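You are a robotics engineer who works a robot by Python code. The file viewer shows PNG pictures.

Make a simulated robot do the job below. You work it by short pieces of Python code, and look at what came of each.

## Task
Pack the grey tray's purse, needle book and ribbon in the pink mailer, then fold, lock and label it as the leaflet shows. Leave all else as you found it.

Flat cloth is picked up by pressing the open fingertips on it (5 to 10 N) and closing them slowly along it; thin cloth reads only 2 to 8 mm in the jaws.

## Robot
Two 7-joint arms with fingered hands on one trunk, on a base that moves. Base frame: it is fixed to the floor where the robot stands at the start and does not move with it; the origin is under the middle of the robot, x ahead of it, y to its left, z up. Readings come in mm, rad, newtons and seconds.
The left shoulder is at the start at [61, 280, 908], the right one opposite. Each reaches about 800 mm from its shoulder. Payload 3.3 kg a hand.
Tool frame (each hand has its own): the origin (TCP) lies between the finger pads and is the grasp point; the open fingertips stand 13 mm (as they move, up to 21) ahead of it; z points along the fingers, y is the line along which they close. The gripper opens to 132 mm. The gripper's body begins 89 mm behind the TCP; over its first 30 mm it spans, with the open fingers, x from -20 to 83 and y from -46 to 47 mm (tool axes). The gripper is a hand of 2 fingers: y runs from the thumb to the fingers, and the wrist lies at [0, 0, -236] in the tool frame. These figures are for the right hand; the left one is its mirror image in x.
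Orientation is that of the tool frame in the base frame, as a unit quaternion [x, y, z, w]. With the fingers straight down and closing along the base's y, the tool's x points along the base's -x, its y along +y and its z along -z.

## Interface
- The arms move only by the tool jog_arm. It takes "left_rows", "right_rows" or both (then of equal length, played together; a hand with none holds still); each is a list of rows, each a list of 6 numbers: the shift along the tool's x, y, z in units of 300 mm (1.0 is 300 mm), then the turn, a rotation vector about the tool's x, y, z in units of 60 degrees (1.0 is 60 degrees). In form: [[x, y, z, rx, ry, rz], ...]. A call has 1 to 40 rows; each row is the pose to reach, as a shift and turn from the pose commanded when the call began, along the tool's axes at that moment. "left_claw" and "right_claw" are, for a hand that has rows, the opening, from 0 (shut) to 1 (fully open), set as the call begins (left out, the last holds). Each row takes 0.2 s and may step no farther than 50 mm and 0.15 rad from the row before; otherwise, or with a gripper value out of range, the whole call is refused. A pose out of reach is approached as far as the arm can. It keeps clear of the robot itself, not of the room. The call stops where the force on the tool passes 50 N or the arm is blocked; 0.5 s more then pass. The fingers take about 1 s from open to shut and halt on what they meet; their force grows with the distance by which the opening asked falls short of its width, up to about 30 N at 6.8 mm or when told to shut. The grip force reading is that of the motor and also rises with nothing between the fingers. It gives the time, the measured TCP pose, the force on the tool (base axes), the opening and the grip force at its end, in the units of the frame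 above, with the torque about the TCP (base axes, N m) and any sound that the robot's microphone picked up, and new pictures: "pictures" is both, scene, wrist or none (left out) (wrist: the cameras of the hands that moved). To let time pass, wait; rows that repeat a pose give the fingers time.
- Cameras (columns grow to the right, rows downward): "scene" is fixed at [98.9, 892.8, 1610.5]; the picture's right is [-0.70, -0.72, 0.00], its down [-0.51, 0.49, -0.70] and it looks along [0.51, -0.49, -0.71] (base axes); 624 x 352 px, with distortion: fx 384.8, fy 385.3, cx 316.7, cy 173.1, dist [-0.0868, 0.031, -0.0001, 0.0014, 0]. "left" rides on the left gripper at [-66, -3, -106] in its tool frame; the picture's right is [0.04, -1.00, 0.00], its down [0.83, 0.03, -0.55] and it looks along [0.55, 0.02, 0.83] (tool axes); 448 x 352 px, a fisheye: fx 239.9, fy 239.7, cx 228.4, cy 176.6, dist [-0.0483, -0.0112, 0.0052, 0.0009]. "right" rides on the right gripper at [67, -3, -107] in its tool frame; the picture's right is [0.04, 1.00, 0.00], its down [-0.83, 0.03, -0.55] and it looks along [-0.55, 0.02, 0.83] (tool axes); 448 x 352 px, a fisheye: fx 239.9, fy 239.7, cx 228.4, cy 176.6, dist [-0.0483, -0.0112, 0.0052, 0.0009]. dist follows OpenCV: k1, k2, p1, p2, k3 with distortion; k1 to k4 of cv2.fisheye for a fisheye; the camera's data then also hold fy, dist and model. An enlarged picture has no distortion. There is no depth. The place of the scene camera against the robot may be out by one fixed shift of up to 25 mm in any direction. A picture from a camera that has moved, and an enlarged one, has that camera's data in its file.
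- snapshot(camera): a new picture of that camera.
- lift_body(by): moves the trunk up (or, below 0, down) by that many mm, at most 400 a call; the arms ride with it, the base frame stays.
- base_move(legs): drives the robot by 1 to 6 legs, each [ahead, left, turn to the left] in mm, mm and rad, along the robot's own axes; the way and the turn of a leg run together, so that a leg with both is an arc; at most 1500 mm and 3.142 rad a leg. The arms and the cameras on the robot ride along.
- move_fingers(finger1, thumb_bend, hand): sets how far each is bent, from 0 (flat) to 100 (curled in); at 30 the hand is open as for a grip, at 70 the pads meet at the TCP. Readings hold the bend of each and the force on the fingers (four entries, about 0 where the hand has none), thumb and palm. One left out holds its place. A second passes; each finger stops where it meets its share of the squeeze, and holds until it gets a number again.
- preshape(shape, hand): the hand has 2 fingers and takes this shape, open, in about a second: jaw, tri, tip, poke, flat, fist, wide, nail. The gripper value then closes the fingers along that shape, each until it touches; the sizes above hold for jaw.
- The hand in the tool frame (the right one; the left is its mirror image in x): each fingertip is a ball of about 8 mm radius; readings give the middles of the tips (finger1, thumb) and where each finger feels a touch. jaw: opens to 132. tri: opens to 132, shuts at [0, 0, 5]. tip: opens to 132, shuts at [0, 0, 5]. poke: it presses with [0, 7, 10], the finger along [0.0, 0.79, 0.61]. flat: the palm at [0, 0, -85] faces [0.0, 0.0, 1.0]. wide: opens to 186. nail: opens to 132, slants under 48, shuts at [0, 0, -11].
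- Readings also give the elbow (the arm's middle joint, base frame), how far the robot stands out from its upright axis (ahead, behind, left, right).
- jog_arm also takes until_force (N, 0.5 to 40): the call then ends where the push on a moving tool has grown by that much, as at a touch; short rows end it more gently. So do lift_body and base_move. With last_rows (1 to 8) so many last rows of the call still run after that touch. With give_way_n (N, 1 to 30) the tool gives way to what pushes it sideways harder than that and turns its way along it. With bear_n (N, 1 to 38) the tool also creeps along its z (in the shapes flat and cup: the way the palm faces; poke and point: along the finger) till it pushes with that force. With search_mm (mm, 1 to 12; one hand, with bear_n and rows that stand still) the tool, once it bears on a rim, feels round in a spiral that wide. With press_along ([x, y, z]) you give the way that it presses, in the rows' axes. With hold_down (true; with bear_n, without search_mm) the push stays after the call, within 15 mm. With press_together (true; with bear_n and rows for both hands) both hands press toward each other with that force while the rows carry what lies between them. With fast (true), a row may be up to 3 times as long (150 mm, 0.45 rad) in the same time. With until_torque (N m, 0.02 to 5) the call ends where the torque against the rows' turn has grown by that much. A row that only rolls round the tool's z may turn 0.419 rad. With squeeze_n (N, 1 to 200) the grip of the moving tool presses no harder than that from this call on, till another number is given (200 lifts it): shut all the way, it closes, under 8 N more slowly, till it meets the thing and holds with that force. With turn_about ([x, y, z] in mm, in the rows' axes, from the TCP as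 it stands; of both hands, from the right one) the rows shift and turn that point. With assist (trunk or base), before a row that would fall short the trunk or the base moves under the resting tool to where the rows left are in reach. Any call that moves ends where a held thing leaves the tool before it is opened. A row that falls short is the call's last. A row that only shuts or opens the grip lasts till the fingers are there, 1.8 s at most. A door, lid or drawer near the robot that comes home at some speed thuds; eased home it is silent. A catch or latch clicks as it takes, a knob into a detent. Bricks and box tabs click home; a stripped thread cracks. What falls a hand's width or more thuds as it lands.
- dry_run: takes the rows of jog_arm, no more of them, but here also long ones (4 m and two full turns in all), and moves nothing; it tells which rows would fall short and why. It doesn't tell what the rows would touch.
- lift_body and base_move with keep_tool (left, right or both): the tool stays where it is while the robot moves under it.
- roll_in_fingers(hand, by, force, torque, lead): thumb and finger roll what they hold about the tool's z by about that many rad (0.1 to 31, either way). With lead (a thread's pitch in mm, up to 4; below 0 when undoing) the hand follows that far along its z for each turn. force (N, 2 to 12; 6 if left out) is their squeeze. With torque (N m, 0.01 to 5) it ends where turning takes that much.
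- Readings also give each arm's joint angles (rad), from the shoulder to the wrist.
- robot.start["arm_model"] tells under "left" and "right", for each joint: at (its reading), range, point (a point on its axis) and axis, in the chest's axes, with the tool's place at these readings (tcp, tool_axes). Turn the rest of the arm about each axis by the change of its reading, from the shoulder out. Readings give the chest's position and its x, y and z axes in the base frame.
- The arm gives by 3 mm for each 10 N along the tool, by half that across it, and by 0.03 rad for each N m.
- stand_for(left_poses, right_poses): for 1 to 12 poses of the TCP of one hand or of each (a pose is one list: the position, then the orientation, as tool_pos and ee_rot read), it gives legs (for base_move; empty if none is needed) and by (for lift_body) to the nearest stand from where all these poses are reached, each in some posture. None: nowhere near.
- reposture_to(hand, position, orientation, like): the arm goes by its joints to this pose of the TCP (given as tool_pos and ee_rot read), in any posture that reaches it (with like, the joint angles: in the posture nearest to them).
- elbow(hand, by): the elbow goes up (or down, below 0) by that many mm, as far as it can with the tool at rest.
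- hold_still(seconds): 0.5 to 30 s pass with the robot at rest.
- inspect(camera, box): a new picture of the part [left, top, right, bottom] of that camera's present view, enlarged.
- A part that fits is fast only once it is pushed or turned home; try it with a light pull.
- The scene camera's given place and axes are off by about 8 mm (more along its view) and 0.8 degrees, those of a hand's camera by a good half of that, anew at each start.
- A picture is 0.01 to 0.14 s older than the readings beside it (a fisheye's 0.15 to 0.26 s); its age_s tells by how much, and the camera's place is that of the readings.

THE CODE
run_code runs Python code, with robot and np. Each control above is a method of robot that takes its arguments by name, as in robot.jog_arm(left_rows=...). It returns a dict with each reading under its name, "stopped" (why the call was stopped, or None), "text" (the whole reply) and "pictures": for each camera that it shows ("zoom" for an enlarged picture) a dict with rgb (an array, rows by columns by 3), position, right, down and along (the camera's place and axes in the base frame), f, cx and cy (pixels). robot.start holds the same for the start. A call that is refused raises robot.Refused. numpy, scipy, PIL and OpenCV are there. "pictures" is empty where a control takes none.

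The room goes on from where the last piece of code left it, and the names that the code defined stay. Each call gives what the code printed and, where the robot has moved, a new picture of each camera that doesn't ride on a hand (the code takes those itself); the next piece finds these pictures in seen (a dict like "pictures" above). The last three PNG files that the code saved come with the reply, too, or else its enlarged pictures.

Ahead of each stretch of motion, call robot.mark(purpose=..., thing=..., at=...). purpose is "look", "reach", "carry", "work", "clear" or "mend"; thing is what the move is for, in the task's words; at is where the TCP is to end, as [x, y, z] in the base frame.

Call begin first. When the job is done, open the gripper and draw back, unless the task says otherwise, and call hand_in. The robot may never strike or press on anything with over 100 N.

Request:
begin()

```text
The code runs in /workdir/runs/start0.
time_s: 0.0
left_tool_pos: [382.3, 418.9, 987.0]
left_ee_rot: [0.001, 1.0, 0.002, -0.001]
left_contact_force: [-0.2, 0.4, -0.1]
left_torque: [0.02, -0.03, 0.0]
left_opening: 132.0
left_gripper_force: 0.1
left_shape: jaw
left_bend: [30.0, 30.0]
left_finger forces: [0.1, 0.0, 0.1, 0.0, 0.1, 0.0]
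left_fingertips: [[0.3, 73.7, 4.9], [-0.7, -74.5, 5.6]]
left_joint angles: [2.806, -0.12, 2.426, 1.098, -1.316, 2.007, 2.815]
left_elbow: [227.5, 264.2, 1150.3]
right_tool_pos: [280.2, 48.3, 987.2]
right_ee_rot: [0.0, 1.0, 0.001, -0.001]
right_contact_force: [-0.4, -0.3, 0.8]
right_torque: [0.01, -0.01, 0.02]
right_opening: 131.9
right_gripper_force: 0.0
right_shape: jaw
right_bend: [30.0, 30.0]
right_finger forces: [0.0, 0.0, 0.0, 0.0, 0.1, 0.0]
right_fingertips: [[0.1, 73.9, 4.9], [0.1, -74.3, 5.1]]
right_joint angles: [2.786, -0.316, -1.988, 0.845, 1.093, 2.005, -2.519]
right_elbow: [210.5, -163.0, 1131.2]
trunk travel left (down, up): [-193.0, 568.0]
robot x, y, heading: [-0.5, 0.8, 0.001]
stands out: [473.0, 280.0, 503.0, 344.0]
chest position: [44.5, 0.7, 911.2]
chest axes: [[0.98, -0.0003, -0.199], [0.0, 1.0, -0.0015], [0.199, 0.0015, 0.98]]
at 0 s; pictures: scene
```

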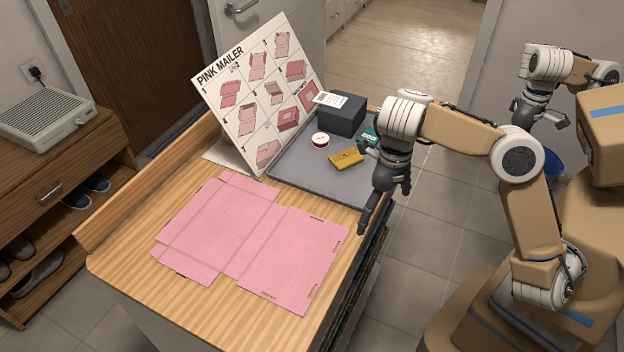

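```python
import numpy as np, cv2
from PIL import Image
print(robot.start.keys())
print(robot.start['text'] if 'text' in robot.start else '')
def save(p,name):
    Image.fromarray(np.asarray(p['rgb']).astype('uint8')).save(name)
r=robot.inspect(camera='scene',box=[180,5,340,185])
print(r['text']); print({k:v for k,v in r['pictures']['zoom'].items() if k!='rgb'}, r['pictures']['zoom']['rgb'].shape)
save(r['pictures']['zoom'],'leaf.png')
r=robot.inspect(camera='scene',box=[135,160,365,325])
save(r['pictures']['zoom'],'mailer.png')
zm=r['pictures']['zoom']
r=robot.inspect(camera='scene',box=[255,75,405,215])
save(r['pictures']['zoom'],'tray.png')
zt=r['pictures']['zoom']
```

```text
dict_keys(['stopped', 'text', 'time_s', 'left_tool_pos', 'left_ee_rot', 'left_contact_force', 'left_torque', 'left_opening', 'left_gripper_force', 'left_shape', 'left_bend', 'left_finger forces', 'left_fingertips', 'left_joint angles', 'left_elbow', 'right_tool_pos', 'right_ee_rot', 'right_contact_force', 'right_torque', 'right_opening', 'right_gripper_force', 'right_shape', 'right_bend', 'right_finger forces', 'right_fingertips', 'right_joint angles', 'right_elbow', 'trunk travel left (down, up)', 'robot x, y, heading', 'stands out', 'chest position', 'chest axes', 'pictures', 'arm_model'])
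time_s: 0.0
left_tool_pos: [382.3, 418.9, 987.0]
left_ee_rot: [0.001, 1.0, 0.002, -0.001]
left_contact_force: [-0.2, 0.4, -0.1]
left_torque: [0.02, -0.03, 0.0]
left_opening: 132.0
left_gripper_force: 0.1
left_shape: jaw
left_bend: [30.0, 30.0]
left_finger forces: [0.1, 0.0, 0.1, 0.0, 0.1, 0.0]
left_fingertips: [[0.3, 73.7, 4.9], [-0.7, -74.5, 5.6]]
left_joint angles: [2.806, -0.12, 2.426, 1.098, -1.316, 2.007, 2.815]
left_elbow: [227.5, 264.2, 1150.3]
right_tool_pos: [280.2, 48.3, 987.2]
right_ee_rot: [0.0, 1.0, 0.001, -0.001]
right_contact_force: [-0.4, -0.3, 0.8]
right_torque: [0.01, -0.01, 0.02]
right_opening: 131.9
right_gripper_force: 0.0
right_shape: jaw
right_bend: [30.0, 30.0]
right_finger forces: [0.0, 0.0, 0.0, 0.0, 0.1, 0.0]
right_fingertips: [[0.1, 73.9, 4.9], [0.1, -74.3, 5.1]]
right_joint angles: [2.786, -0.316, -1.988, 0.845, 1.093, 2.005, -2.519]
right_elbow: [210.5, -163.0, 1131.2]
trunk travel left (down, up): [-193.0, 568.0]
robot x, y, heading: [-0.5, 0.8, 0.001]
stands out: [473.0, 280.0, 503.0, 344.0]
chest position: [44.5, 0.7, 911.2]
chest axes: [[0.98, -0.0003, -0.199], [0.0, 1.0, -0.0015], [0.199, 0.0015, 0.98]]
1.90 times; it has an f, cx and cy of its own
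{'position': array([  98.9,  892.8, 1610.5]), 'right': array([-0.6953, -0.7187,  0.    ]), 'down': array([-0.5098,  0.4932, -0.7049]), 'along': array([ 0.5066, -0.4902, -0.7093]), 'f': 730.5, 'cx': 423.0, 'cy': 327.3, 'age_s': 0.109} (350, 624, 3)
at 0 s; pictures: leaf.png, mailer.png, tray.png
```

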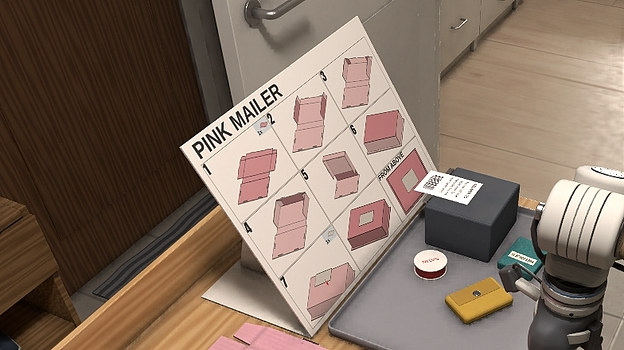

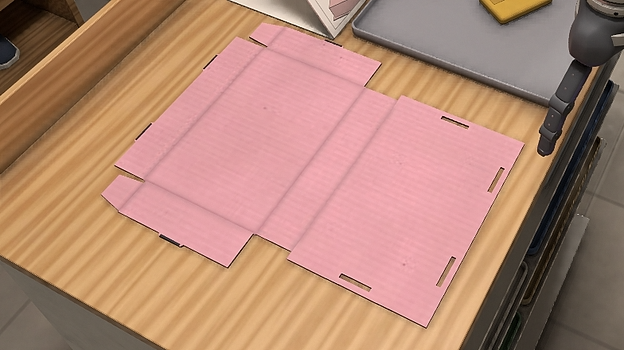

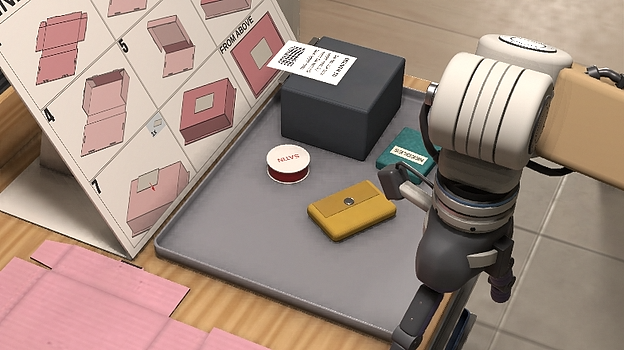

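```python
def zoom(cam,box,name=None):
    r=robot.inspect(camera=cam,box=box)
    p=r['pictures']['zoom']
    if name: save(p,name)
    return p
a=zoom('scene',[190,50,290,120],'a.png')
b=zoom('scene',[240,20,340,90],'b.png')
c=zoom('scene',[225,105,325,180],'c.png')
print(a['f'],b['f'],c['f'])
print(robot.start['arm_model'])
```

```text
1869.1 1866.8 1782.8
{'left': {'at': [2.80631, -0.12025, 2.42566, 1.09746, -1.31668, 2.00713, 2.81557], 'range': [[-1.15192, 2.96706], [-0.40143, 2.56563], [-2.56563, 2.56563], [0.03491, 2.51327], [-1.46608, 1.46608], [-2.00713, 2.00713], [-3.00197, 3.00197]], 'point': [[16.1, 212.8, 0.7], [16.0, 278.9, 0.8], [44.2, 268.3, 82.8], [131.0, 262.0, 269.3], [289.0, 354.5, 349.9], [262.8, 415.1, 375.4], [273.8, 415.4, 321.6]], 'axis': [[0.0003, -1.0, -0.0015], [-0.9456, -0.0008, 0.3252], [-0.3229, 0.1213, -0.9386], [-0.5915, 0.7484, 0.3002], [0.0494, 0.4052, -0.9129], [-0.9277, -0.32, -0.1923], [-0.2012, -0.0052, 0.9795]], 'slides': [False, False, False, False, False, False, False], 'tcp': [310.3, 416.4, 143.9], 'tool_axes': [[-0.9796, 0.0003, -0.2012], [-0.0008, 1.0, 0.0052], [0.2012, 0.0052, -0.9795]]}, 'right': {'at': [2.78572, -0.31678, -1.98758, 0.84491, 1.09293, 2.00503, -2.51851], 'range': [[-1.15192, 2.96706], [-0.40143, 2.56563], [-2.56563, 2.56563], [0.03491, 2.51327], [-1.46608, 1.46608], [-2.00713, 2.00713], [-3.00197, 3.00197]], 'point': [[16.2, -215.5, 0.1], [16.2, -281.6, 0.0], [44.8, -254.5, 77.9], [119.5, -166.6, 248.4], [205.9, -6.8, 332.2], [163.1, 45.2, 354.0], [174.2, 45.4, 300.1]], 'axis': [[0.0003, -1.0, -0.0015], [0.9387, 0.0008, -0.3446], [0.3274, 0.3103, 0.8925], [-0.902, 0.3841, 0.1973], [0.0579, -0.3452, 0.9367], [-0.7948, -0.5837, -0.166], [0.2016, 0.004, -0.9795]], 'slides': [False, False, False, False, False, False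, False], 'tcp': [210.8, 46.1, 122.5], 'tool_axes': [[-0.9795, -0.0001, -0.2016], [-0.0009, 1.0, 0.0039], [0.2016, 0.004, -0.9795]]}}
at 0 s; pictures: a.png, b.png, c.png
```

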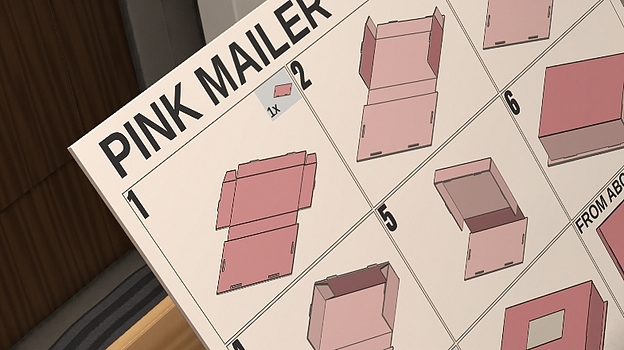

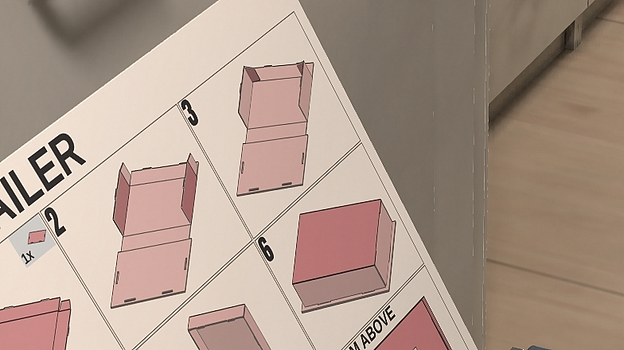

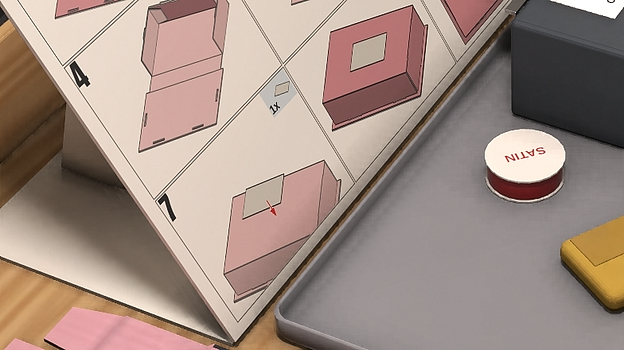

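```python
S=robot.start['pictures']['scene']
print({k:v for k,v in S.items() if k!='rgb'})
def ray(p,u,v):
    if 'dist' in p and p.get('dist') is not None and np.any(np.array(p['dist'])!=0):
        K=np.array([[p['f'],0,p['cx']],[0,p.get('fy',p['f']),p['cy']],[0,0,1.]])
        pt=np.array([[[u,v]]],float)
        if 'fish' in str(p.get('model','')):
            x,y=cv2.fisheye.undistortPoints(pt,K,np.array(p['dist'],float))[0,0]
        else:
            x,y=cv2.undistortPoints(pt,K,np.array(p['dist'],float))[0,0]
    else:
        x=(u-p['cx'])/p['f']; y=(v-p['cy'])/p['f']
    d=x*np.array(p['right'])+y*np.array(p['down'])+np.array(p['along'])
    return np.array(p['position'],float), d/np.linalg.norm(d)
def onz(p,u,v,z):
    o,d=ray(p,u,v); return o+d*(z-o[2])/d[2]
def proj(p,P):
    P=np.atleast_2d(np.array(P,float))-np.array(p['position'])
    c=np.stack([P@np.array(p['right']),P@np.array(p['down']),P@np.array(p['along'])],1)
    if 'dist' in p and p.get('dist') is not None and np.any(np.array(p['dist'])!=0):
        K=np.array([[p['f'],0,p['cx']],[0,p.get('fy',p['f']),p['cy']],[0,0,1.]])
        if 'fish' in str(p.get('model','')):
            return cv2.fisheye.projectPoints(c.reshape(-1,1,3),np.zeros(3),np.zeros(3),K,np.array(p['dist'],float))[0].reshape(-1,2)
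        return cv2.projectPoints(c,np.zeros(3),np.zeros(3),K,np.array(p['dist'],float))[0].reshape(-1,2)
    return np.stack([p['f']*c[:,0]/c[:,2]+p['cx'],p['f']*c[:,1]/c[:,2]+p['cy']],1)
# mosaic at high zoom for scene
def mosaic(cam,box,scale=6,tw=100,th=56):
    # returns an undistorted virtual picture
    pics=[]
    x0,y0,x1,y1=box
    xs=np.arange(x0,x1,tw*0.85); ys=np.arange(y0,y1,th*0.85)
    W,H=(624,352) if cam=='scene' else (448,352)
    for y in ys:
        for x in xs:
            xx=min(x,W-tw); yy=min(y,H-th)
            pics.append(zoom(cam,[int(xx),int(yy),int(xx+tw),int(yy+th)]))
    return pics
def render_plane(pics,O,ex,ey,w,h,res):
    # plane O+ex*u+ey*v ; u in 0..w, v in 0..h (mm), res px/mm
    U,V=np.meshgrid(np.arange(int(w*res))/res,np.arange(int(h*res))/res)
    P=np.array(O,float)+U[...,None]*np.array(ex,float)+V[...,None]*np.array(ey,float)
    out=np.zeros(P.shape,np.float32); wt=np.zeros(P.shape[:2],np.float32)
    for p in pics:
        uv=proj(p,P.reshape(-1,3)).reshape(P.shape[0],P.shape[1],2).astype(np.float32)
        hh,ww=p['rgb'].shape[:2]
        im=cv2.remap(np.asarray(p['rgb']),uv[...,0],uv[...,1],cv2.INTER_CUBIC)
        m=np.clip(np.minimum(np.minimum(uv[...,0]-1,ww-2-uv[...,0]),np.minimum(uv[...,1]-1,hh-2-uv[...,1])),0,20)
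        out+=im*m[...,None]; wt+=m
    return (out/np.maximum(wt,1e-6)[...,None]).astype('uint8')
lp=mosaic('scene',[180,5,340,185])
print(len(lp),lp[0]['f'],{k:v for k,v in lp[0].items() if k!='rgb'})
# virtual pinhole image
o=np.array(S['position'],float); R_=np.array(S['right']);D_=np.array(S['down']);A_=np.array(S['along'])
sc=5
O=o+A_*385+R_*(180-316.7)+D_*(0-173.1)
big=render_plane(lp,O,R_,D_,160,185,sc)
Image.fromarray(big).save('big.png')
```

```text
{'position': array([  98.9,  892.8, 1610.5]), 'right': array([-0.6953, -0.7187,  0.    ]), 'down': array([-0.5098,  0.4932, -0.7049]), 'along': array([ 0.5066, -0.4902, -0.7093]), 'f': 384.8, 'cx': 316.7, 'cy': 173.1, 'fy': 385.3, 'dist': array([-0.0868,  0.031 , -0.0001,  0.0014,  0.    ]), 'model': 'radial', 'age_s': 0.109}
8 2263.1 {'position': array([  98.9,  892.8, 1610.5]), 'right': array([-0.6953, -0.7187,  0.    ]), 'down': array([-0.5098,  0.4932, -0.7049]), 'along': array([ 0.5066, -0.4902, -0.7093]), 'f': 2263.1, 'cx': 834.4, 'cy': 1014.1, 'age_s': 0.109}
at 0 s; pictures: big.png
```

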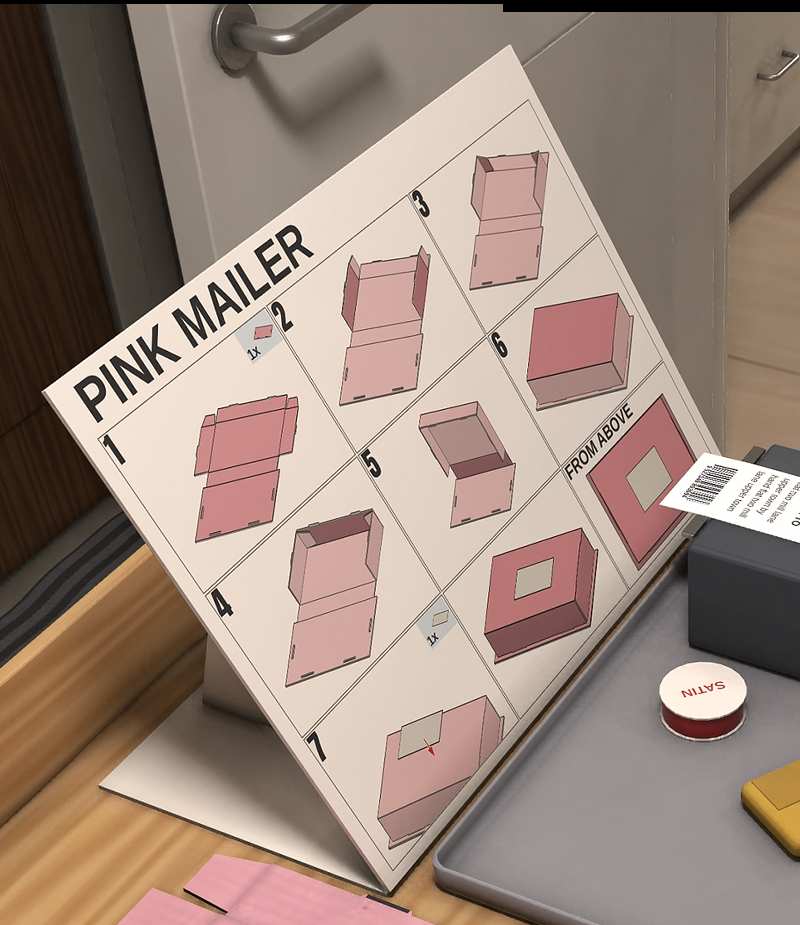

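```python
sc=8
big=render_plane(lp,O,R_,D_,160,185,sc)
src=np.float32([[99,437],[529,99],[663,362],[303,738]])*sc/5
W=1500;Hh=370
dst=np.float32([[20,20],[20+W,20],[20+W,20+2*Hh],[20,20+2*Hh]])
H=cv2.getPerspectiveTransform(src,dst)
Image.fromarray(cv2.warpPerspective(big,H,(W+40,3*Hh+40),flags=cv2.INTER_CUBIC)).save('rect.png')
L0=robot.snapshot(camera='left')['pictures']['left']; R0=robot.snapshot(camera='right')['pictures']['right']
Image.fromarray(cv2.resize(L0['rgb'],None,fx=2,fy=2,interpolation=cv2.INTER_CUBIC)).save('l.png')
Image.fromarray(cv2.resize(R0['rgb'],None,fx=2,fy=2,interpolation=cv2.INTER_CUBIC)).save('r.png')
print({k:v for k,v in L0.items() if k!='rgb'})
print({k:v for k,v in R0.items() if k!='rgb'})
```

```text
{'position': array([ 446.2,  415.7, 1094.7]), 'right': array([-4.040e-02, -9.992e-01, -9.000e-04]), 'down': array([-0.8325,  0.0332,  0.553 ]), 'along': array([-0.5525,  0.0231, -0.8332]), 'f': 239.9, 'cx': 228.4, 'cy': 176.6, 'fy': 239.7, 'dist': array([-0.0483, -0.0112,  0.0052,  0.0009]), 'model': 'fisheye', 'age_s': 0.181}
{'position': array([ 214. ,   47. , 1094.7]), 'right': array([-0.041 ,  0.9992,  0.0023]), 'down': array([0.8335, 0.0329, 0.5516]), 'along': array([ 0.551 ,  0.0245, -0.8341]), 'f': 239.9, 'cx': 228.4, 'cy': 176.6, 'fy': 239.7, 'dist': array([-0.0483, -0.0112,  0.0052,  0.0009]), 'model': 'fisheye', 'age_s': 0.224}
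at 0 s; pictures: rect.png, l.png, r.png
```

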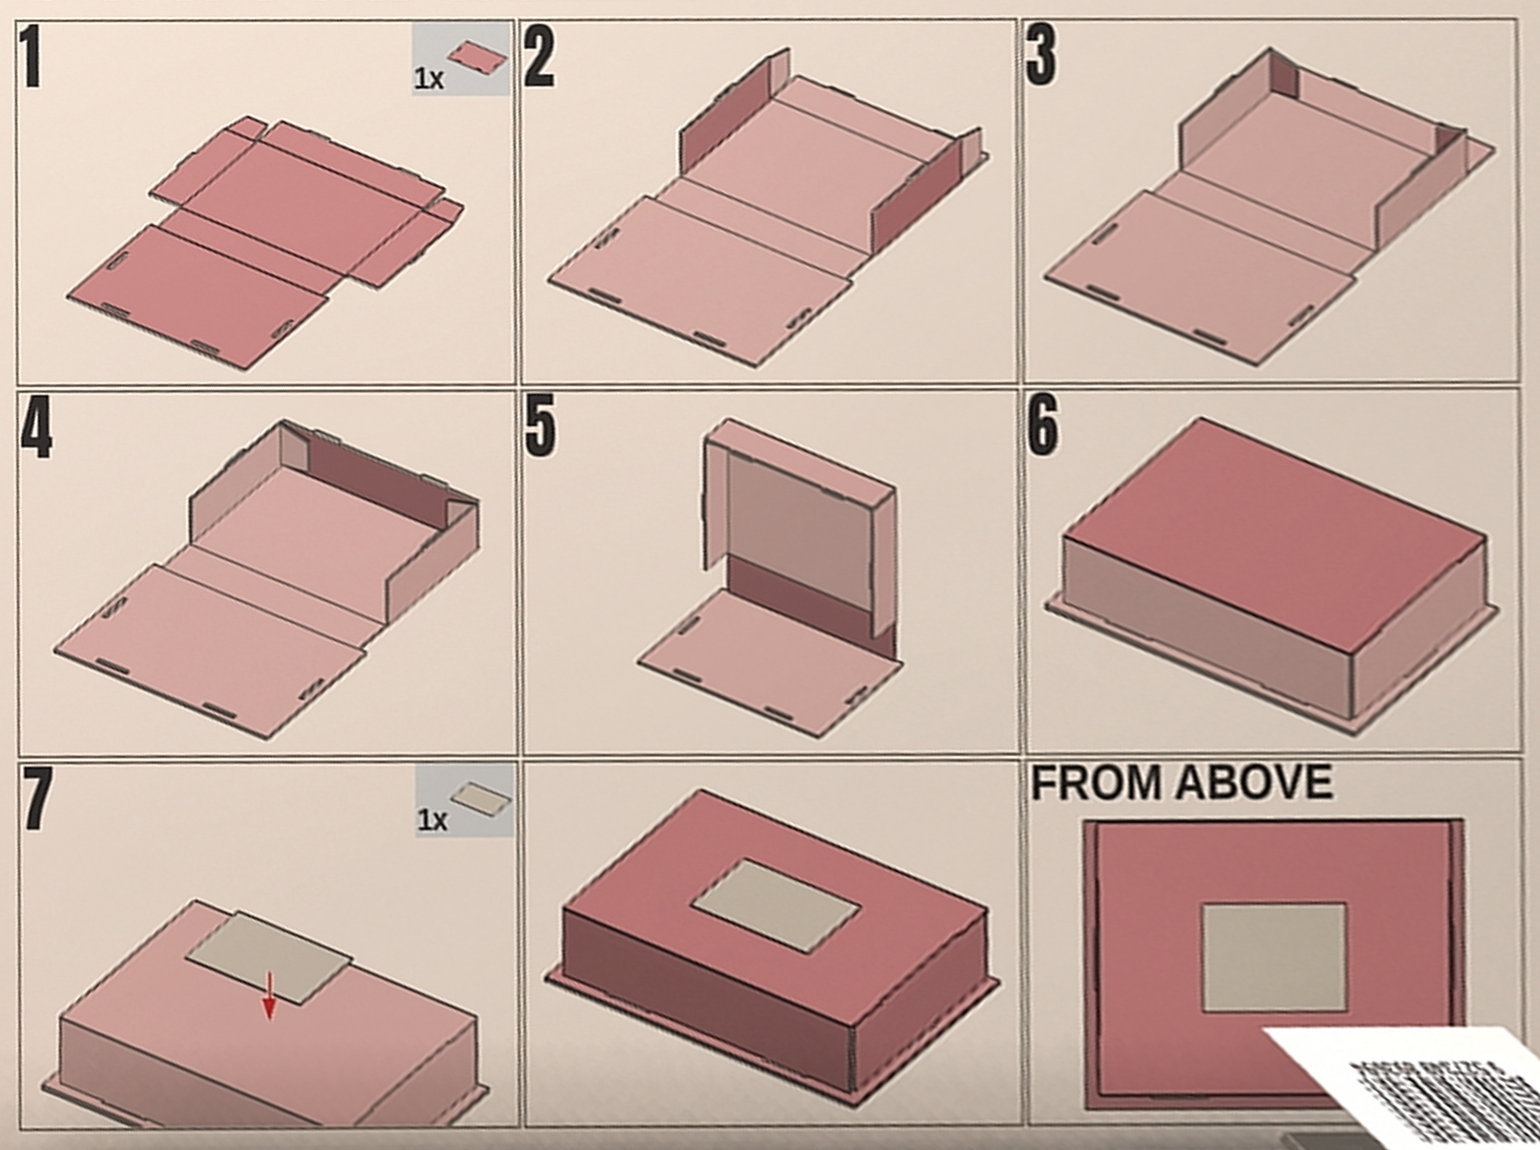

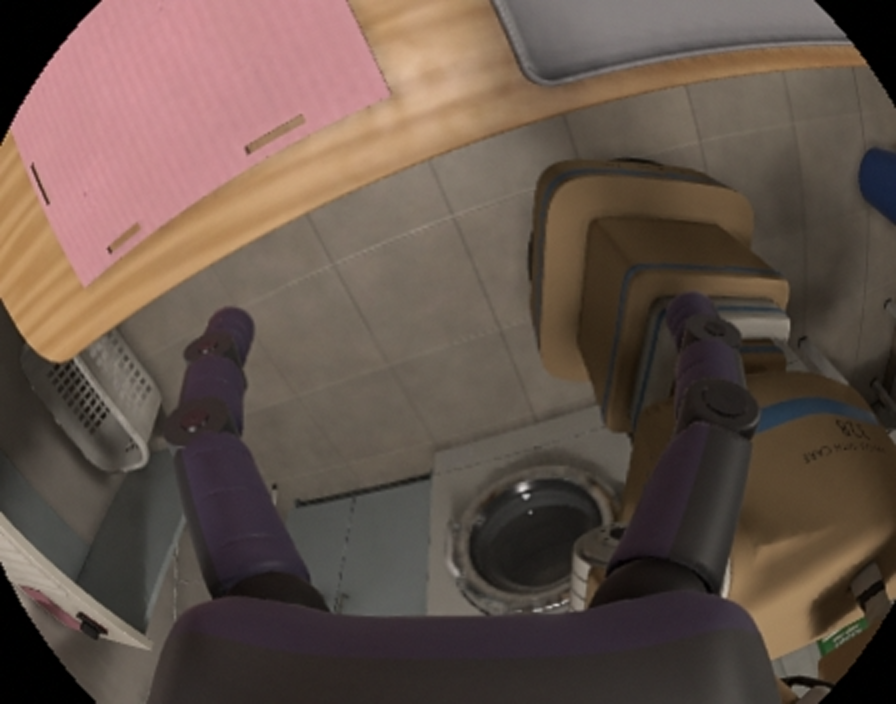

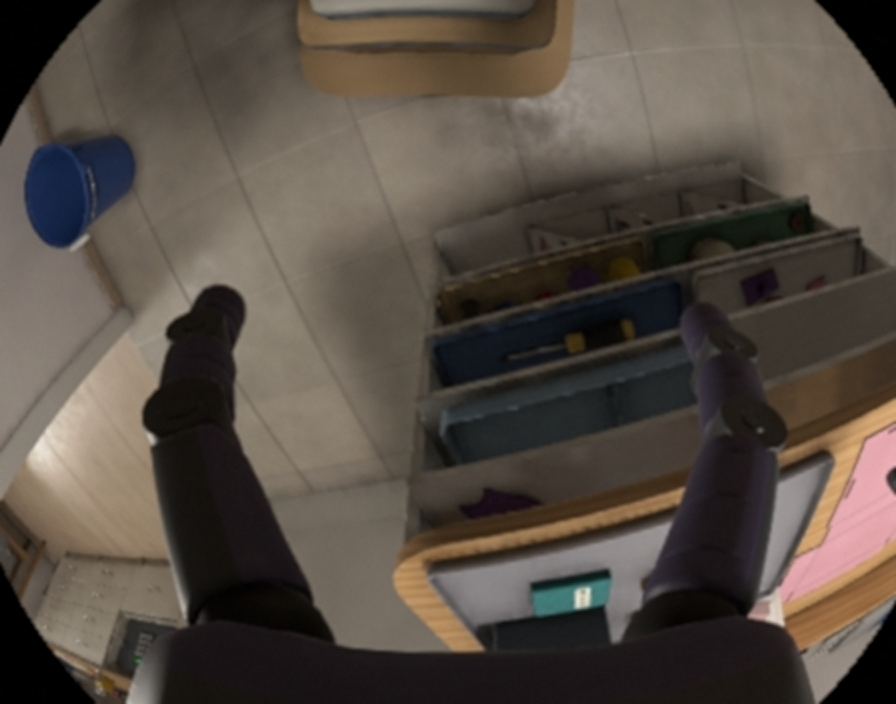

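```python
def tri(*obs):
    A=np.zeros((3,3));b=np.zeros(3);rs=[]
    for p,u,v in obs:
        o,d=ray(p,u,v);M=np.eye(3)-np.outer(d,d);A+=M;b+=M@o;rs.append((o,d))
    X=np.linalg.solve(A,b)
    return X.round(1),[round(float(np.linalg.norm(np.cross(X-o,d))),1) for o,d in rs]
print(tri((L0,389/2-.25,96/2-.25),(zm,524,143)))
print(tri((L0,86/2-.25,286/2-.25),(zm,426,327)))
mp=mosaic('scene',[60,140,400,352])
z0=800
for nm,uv in dict(a=(524,143),b=(426,327),c=(288,258),d=(400,95)).items(): print(nm,onz(zm,*uv,z0))
```

```text
(array([440.3, 449.1, 862.3]), [1.3, 1.3])
(array([359.1, 679.7, 861.6]), [0.3, 0.3])
a [469.90302753 412.90999612 800.        ]
b [380.79554443 662.2861531  800.        ]
c [546.34161044 719.66952216 800.        ]
d [637.57481474 473.25653606 800.        ]
at 0 s; pictures: 035_zoom.png, 036_zoom.png, 037_zoom.png
```

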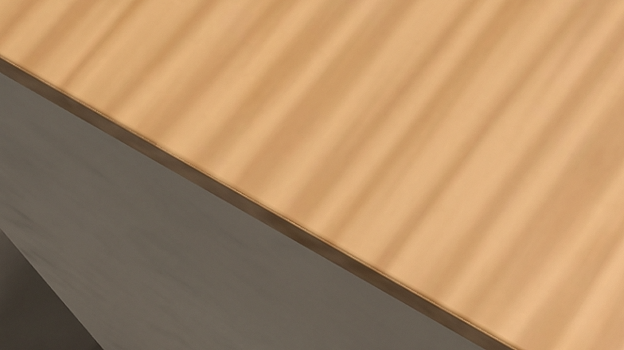

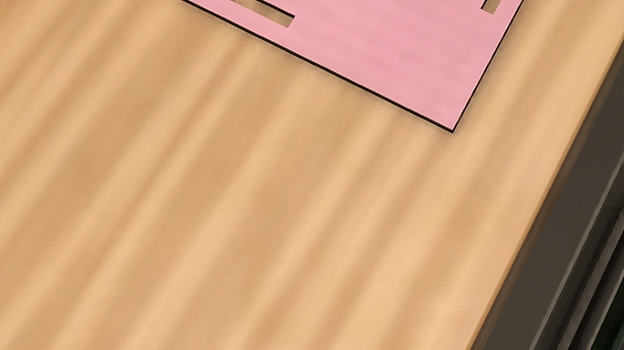

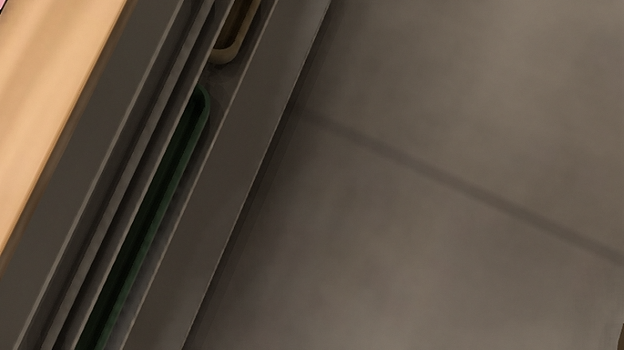

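```python
tp=mosaic('scene',[250,70,420,230])
ZT=861.
a_=onz(zm,524,143,ZT); b_=onz(zm,426,327,ZT)
ey=(b_-a_); print(np.linalg.norm(ey)); ey/=np.linalg.norm(ey); ex=np.array([ey[1],-ey[0],0]); print(ex,ey,np.degrees(np.arctan2(ex[1],ex[0])))
# plan: image right = -ey, image down = -ex ; origin at a_
def plan(pics,z,xr,yr,res,name,grid=50,A=None,EX=None,EY=None):
    A=a_ if A is None else A; EX=ex if EX is None else EX; EY=ey if EY is None else EY
    O=np.array([A[0],A[1],z])+EX*xr[1]+EY*yr[1]
    im=render_plane(pics,O,-EY,-EX,yr[1]-yr[0],xr[1]-xr[0],res).copy()
    if grid:
        for x in range(int(np.ceil(xr[0]/grid)*grid),int(xr[1]),grid):
            v=int(round((xr[1]-x)*res)); ov=im.copy(); cv2.line(ov,(0,v),(im.shape[1],v),(0,255,255),1); im=cv2.addWeighted(im,.7,ov,.3,0); cv2.putText(im,str(x),(2,v-2),0,.45,(255,255,0),1)
        for y in range(int(np.ceil(yr[0]/grid)*grid),int(yr[1]),grid):
            u=int(round((yr[1]-y)*res)); ov=im.copy(); cv2.line(ov,(u,0),(u,im.shape[0]),(0,255,255),1); im=cv2.addWeighted(im,.7,ov,.3,0); cv2.putText(im,str(y),(u+2,12),0,.45,(255,255,0),1)
    Image.fromarray(im).save(name); return im
plan(mp+tp+lp,ZT,(-100,600),(-550,450),1.5,'plan.png')
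plan(mp+tp+lp,ZT,(-20,460),(-80,330),3,'plan2.png')
```

```text
244.88728551448125
[0.94168859 0.33648566 0.        ] [-3.36485658e-01  9.41688591e-01 -4.64241488e-16] 19.66290536922125
at 0 s; pictures: plan.png, plan2.png
```

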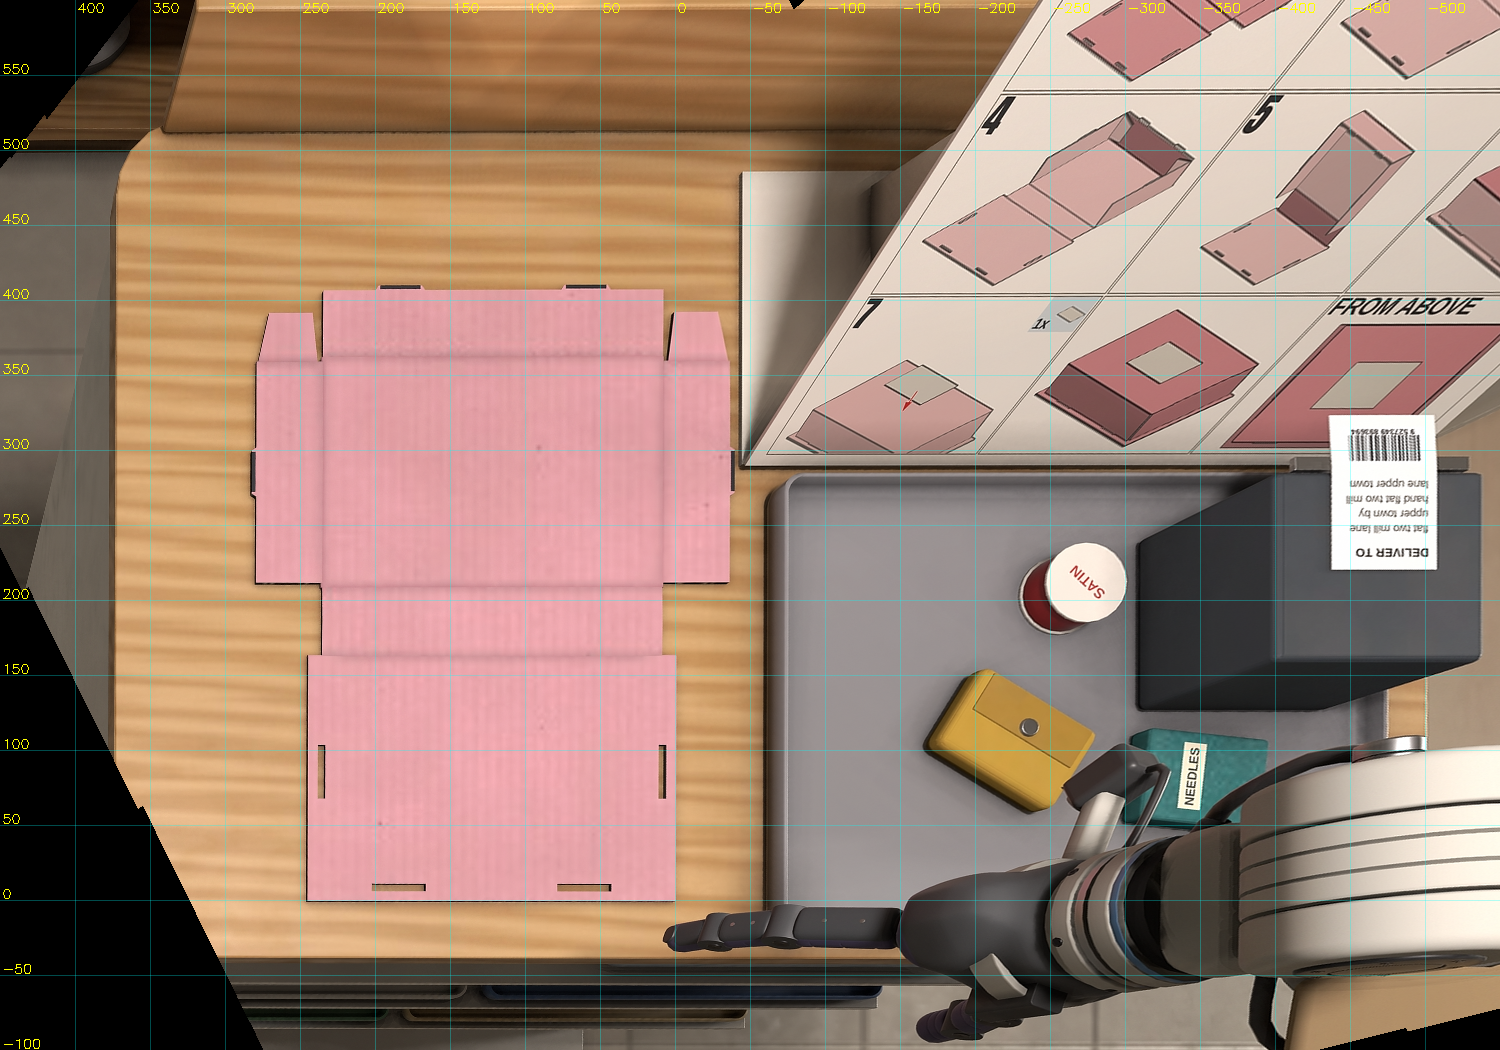

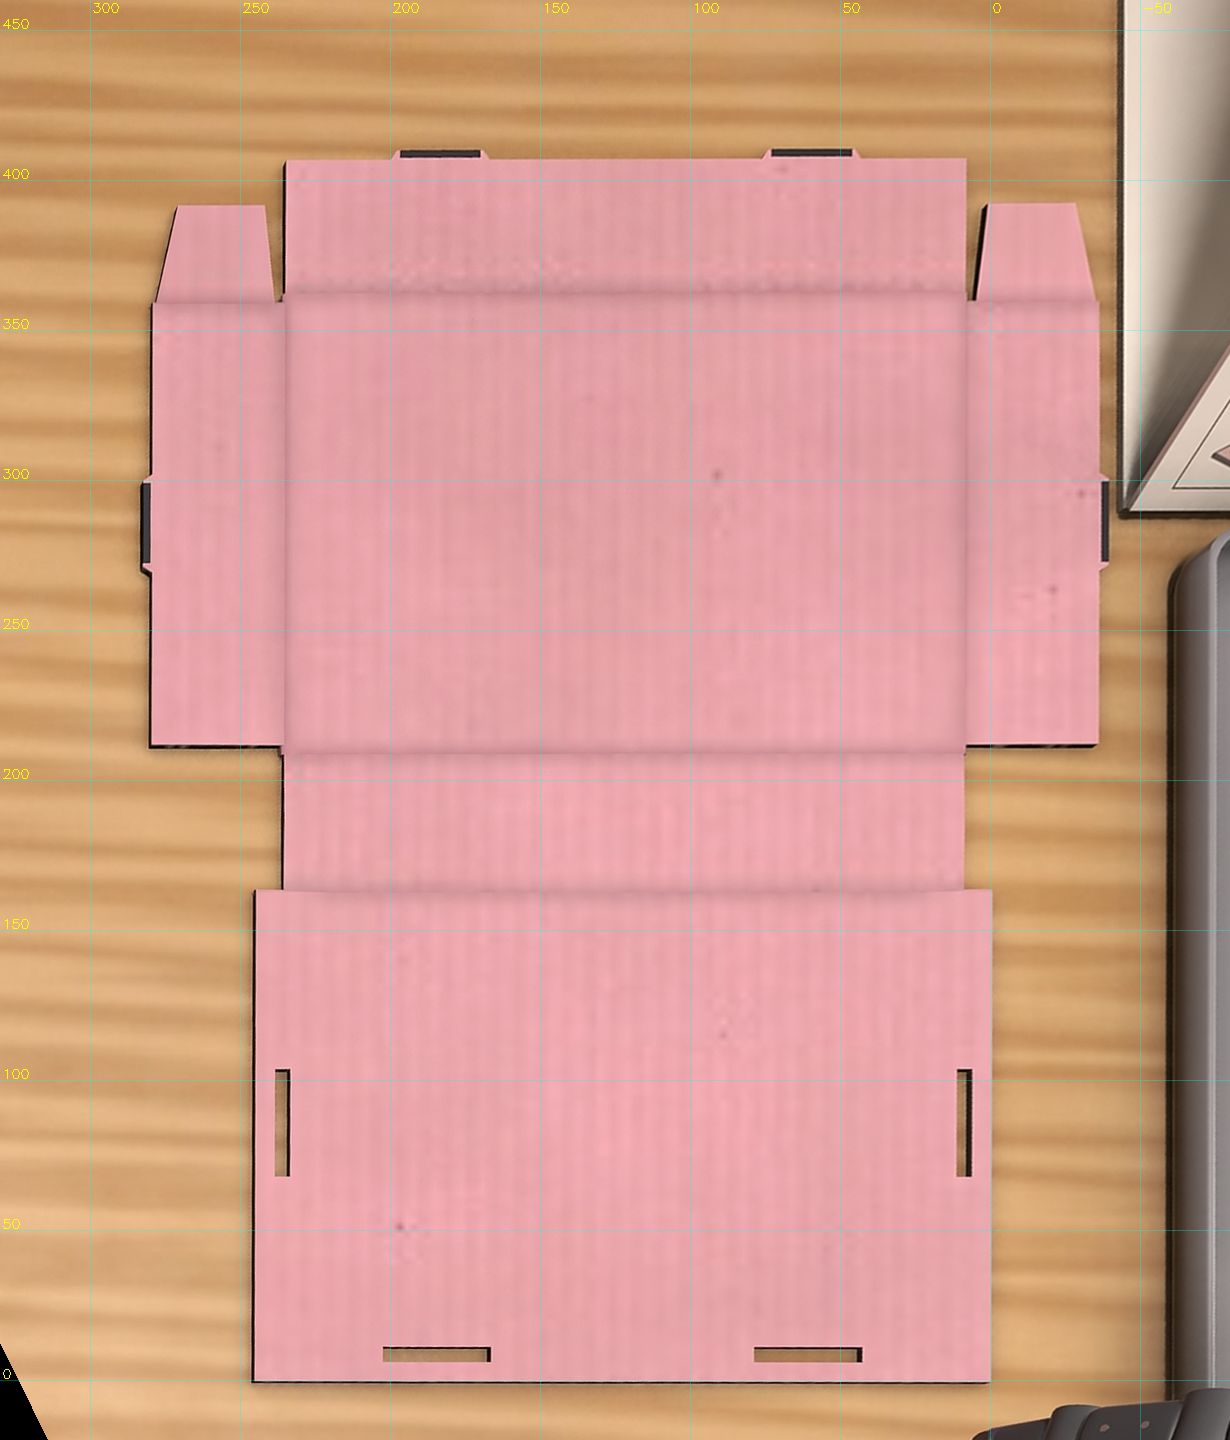

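```python
a=zoom('scene',[140,230,230,292],'a.png')
b=zoom('scene',[195,160,295,216],'b.png')
c=zoom('scene',[295,80,385,140],'c.png')
```

```text
at 0 s; pictures: a.png, b.png, c.png
```

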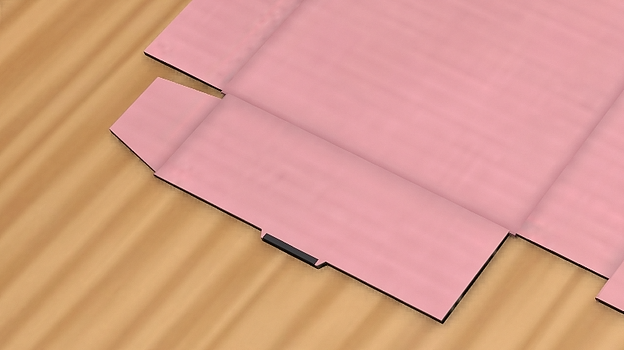

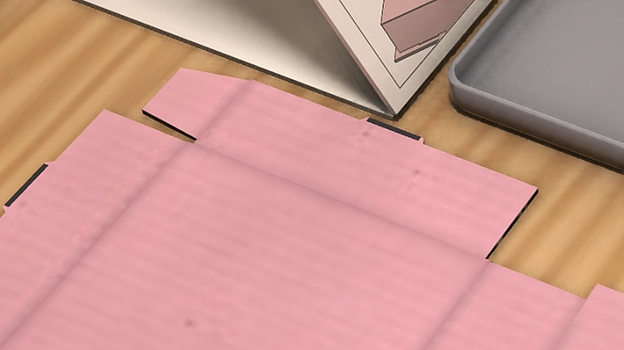

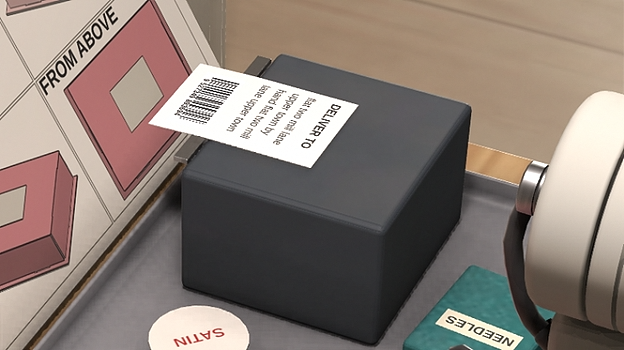

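```python
from scipy.spatial.transform import Rotation as Rot
def T2B(u,v,z): return np.array([a_[0],a_[1],0])+ex*u+ey*v+np.array([0,0,z])
def B2T(P): 
    d=np.array(P,float)-np.array([a_[0],a_[1],0]); return np.array([d@ex,d@ey,d[2]])
np.set_printoptions(precision=1,suppress=True)
for z in (100,200,300):
    print(z,'base front R',onz(R0,220,48,z),onz(R0,152,35,z),onz(R0,285,35,z),'L',onz(L0,300,80,z),onz(L0,266,130,z))
# floor map
ims=[]
def floor(p,z=0):
    O=T2B(1200,1600,z); 
    return render_plane([p],O,-ey,-ex,2800,2400,0.25)
def fl(p):
    im=floor(p).copy()
    U,V=np.meshgrid(np.arange(im.shape[1])/.25,np.arange(im.shape[0])/.25)
    P=T2B(1200,1600,0)-U[...,None]*ey-V[...,None]*ex-np.array(p['position'])
    im[(P@np.array(p['along']))/np.linalg.norm(P,axis=2)<0.3]=0
    for x in range(-1200,1200,200):
        cv2.line(im,(0,int((1200-x)/4)),(700,int((1200-x)/4)),(0,160,160),1); cv2.putText(im,str(x),(2,int((1200-x)/4)-2),0,.4,(255,255,0),1)
    for y in range(-1200,1600,200):
        cv2.line(im,(int((1600-y)/4),0),(int((1600-y)/4),600),(0,160,160),1); cv2.putText(im,str(y),(int((1600-y)/4),10),0,.4,(255,255,0),1)
    return im
Image.fromarray(np.vstack([np.hstack([fl(S),fl(L0)]),np.hstack([fl(R0),0*fl(R0)])])).save('floor.png')
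hd=np.radians(19.66)
def quat_T(Rt): # tool orientation in table frame -> base quat
    return (Rot.from_euler('z',np.arctan2(ex[1],ex[0]))*Rot.from_matrix(Rt)).as_quat()
Rdown=np.array([[-1,0,0],[0,1,0],[0,0,-1.]])
for u in (100,250,300,350,420):
    try:
        r=robot.stand_for(left_poses=[list(T2B(u,280,ZT+5))+list(quat_T(Rdown))],right_poses=[list(T2B(u,-20,ZT+5))+list(quat_T(Rdown))])
        print(u,r['text'])
    except Exception as e: print(u,e)
```

```text
100 base front R [254.2  17.2 100. ] [ 184.8 -266.7  100. ] [173.7 277.3 100. ] L [268.3 118.5 100. ] [ 31.7 263.9 100. ]
200 base front R [250.2  20.2 200. ] [ 187.7 -235.1  200. ] [177.8 254.2 200. ] L [286.2 148.4 200. ] [ 73.4 279.2 200. ]
300 base front R [246.2  23.2 300. ] [ 190.6 -203.6  300. ] [181.8 231.  300. ] L [304.1 178.3 300. ] [115.  294.4 300. ]
100 legs: [[150.0, 300.0, 0.0], [0.0, 0.0, 0.524]]
by: 100.0
250 legs: None
by: None
300 legs: None
by: None
350 legs: None
by: None
420 legs: [[1200.0, 750.0, 0.0], [0.0, 0.0, 0.262]]
by: 400.0
at 0 s; pictures: scene, floor.png
```

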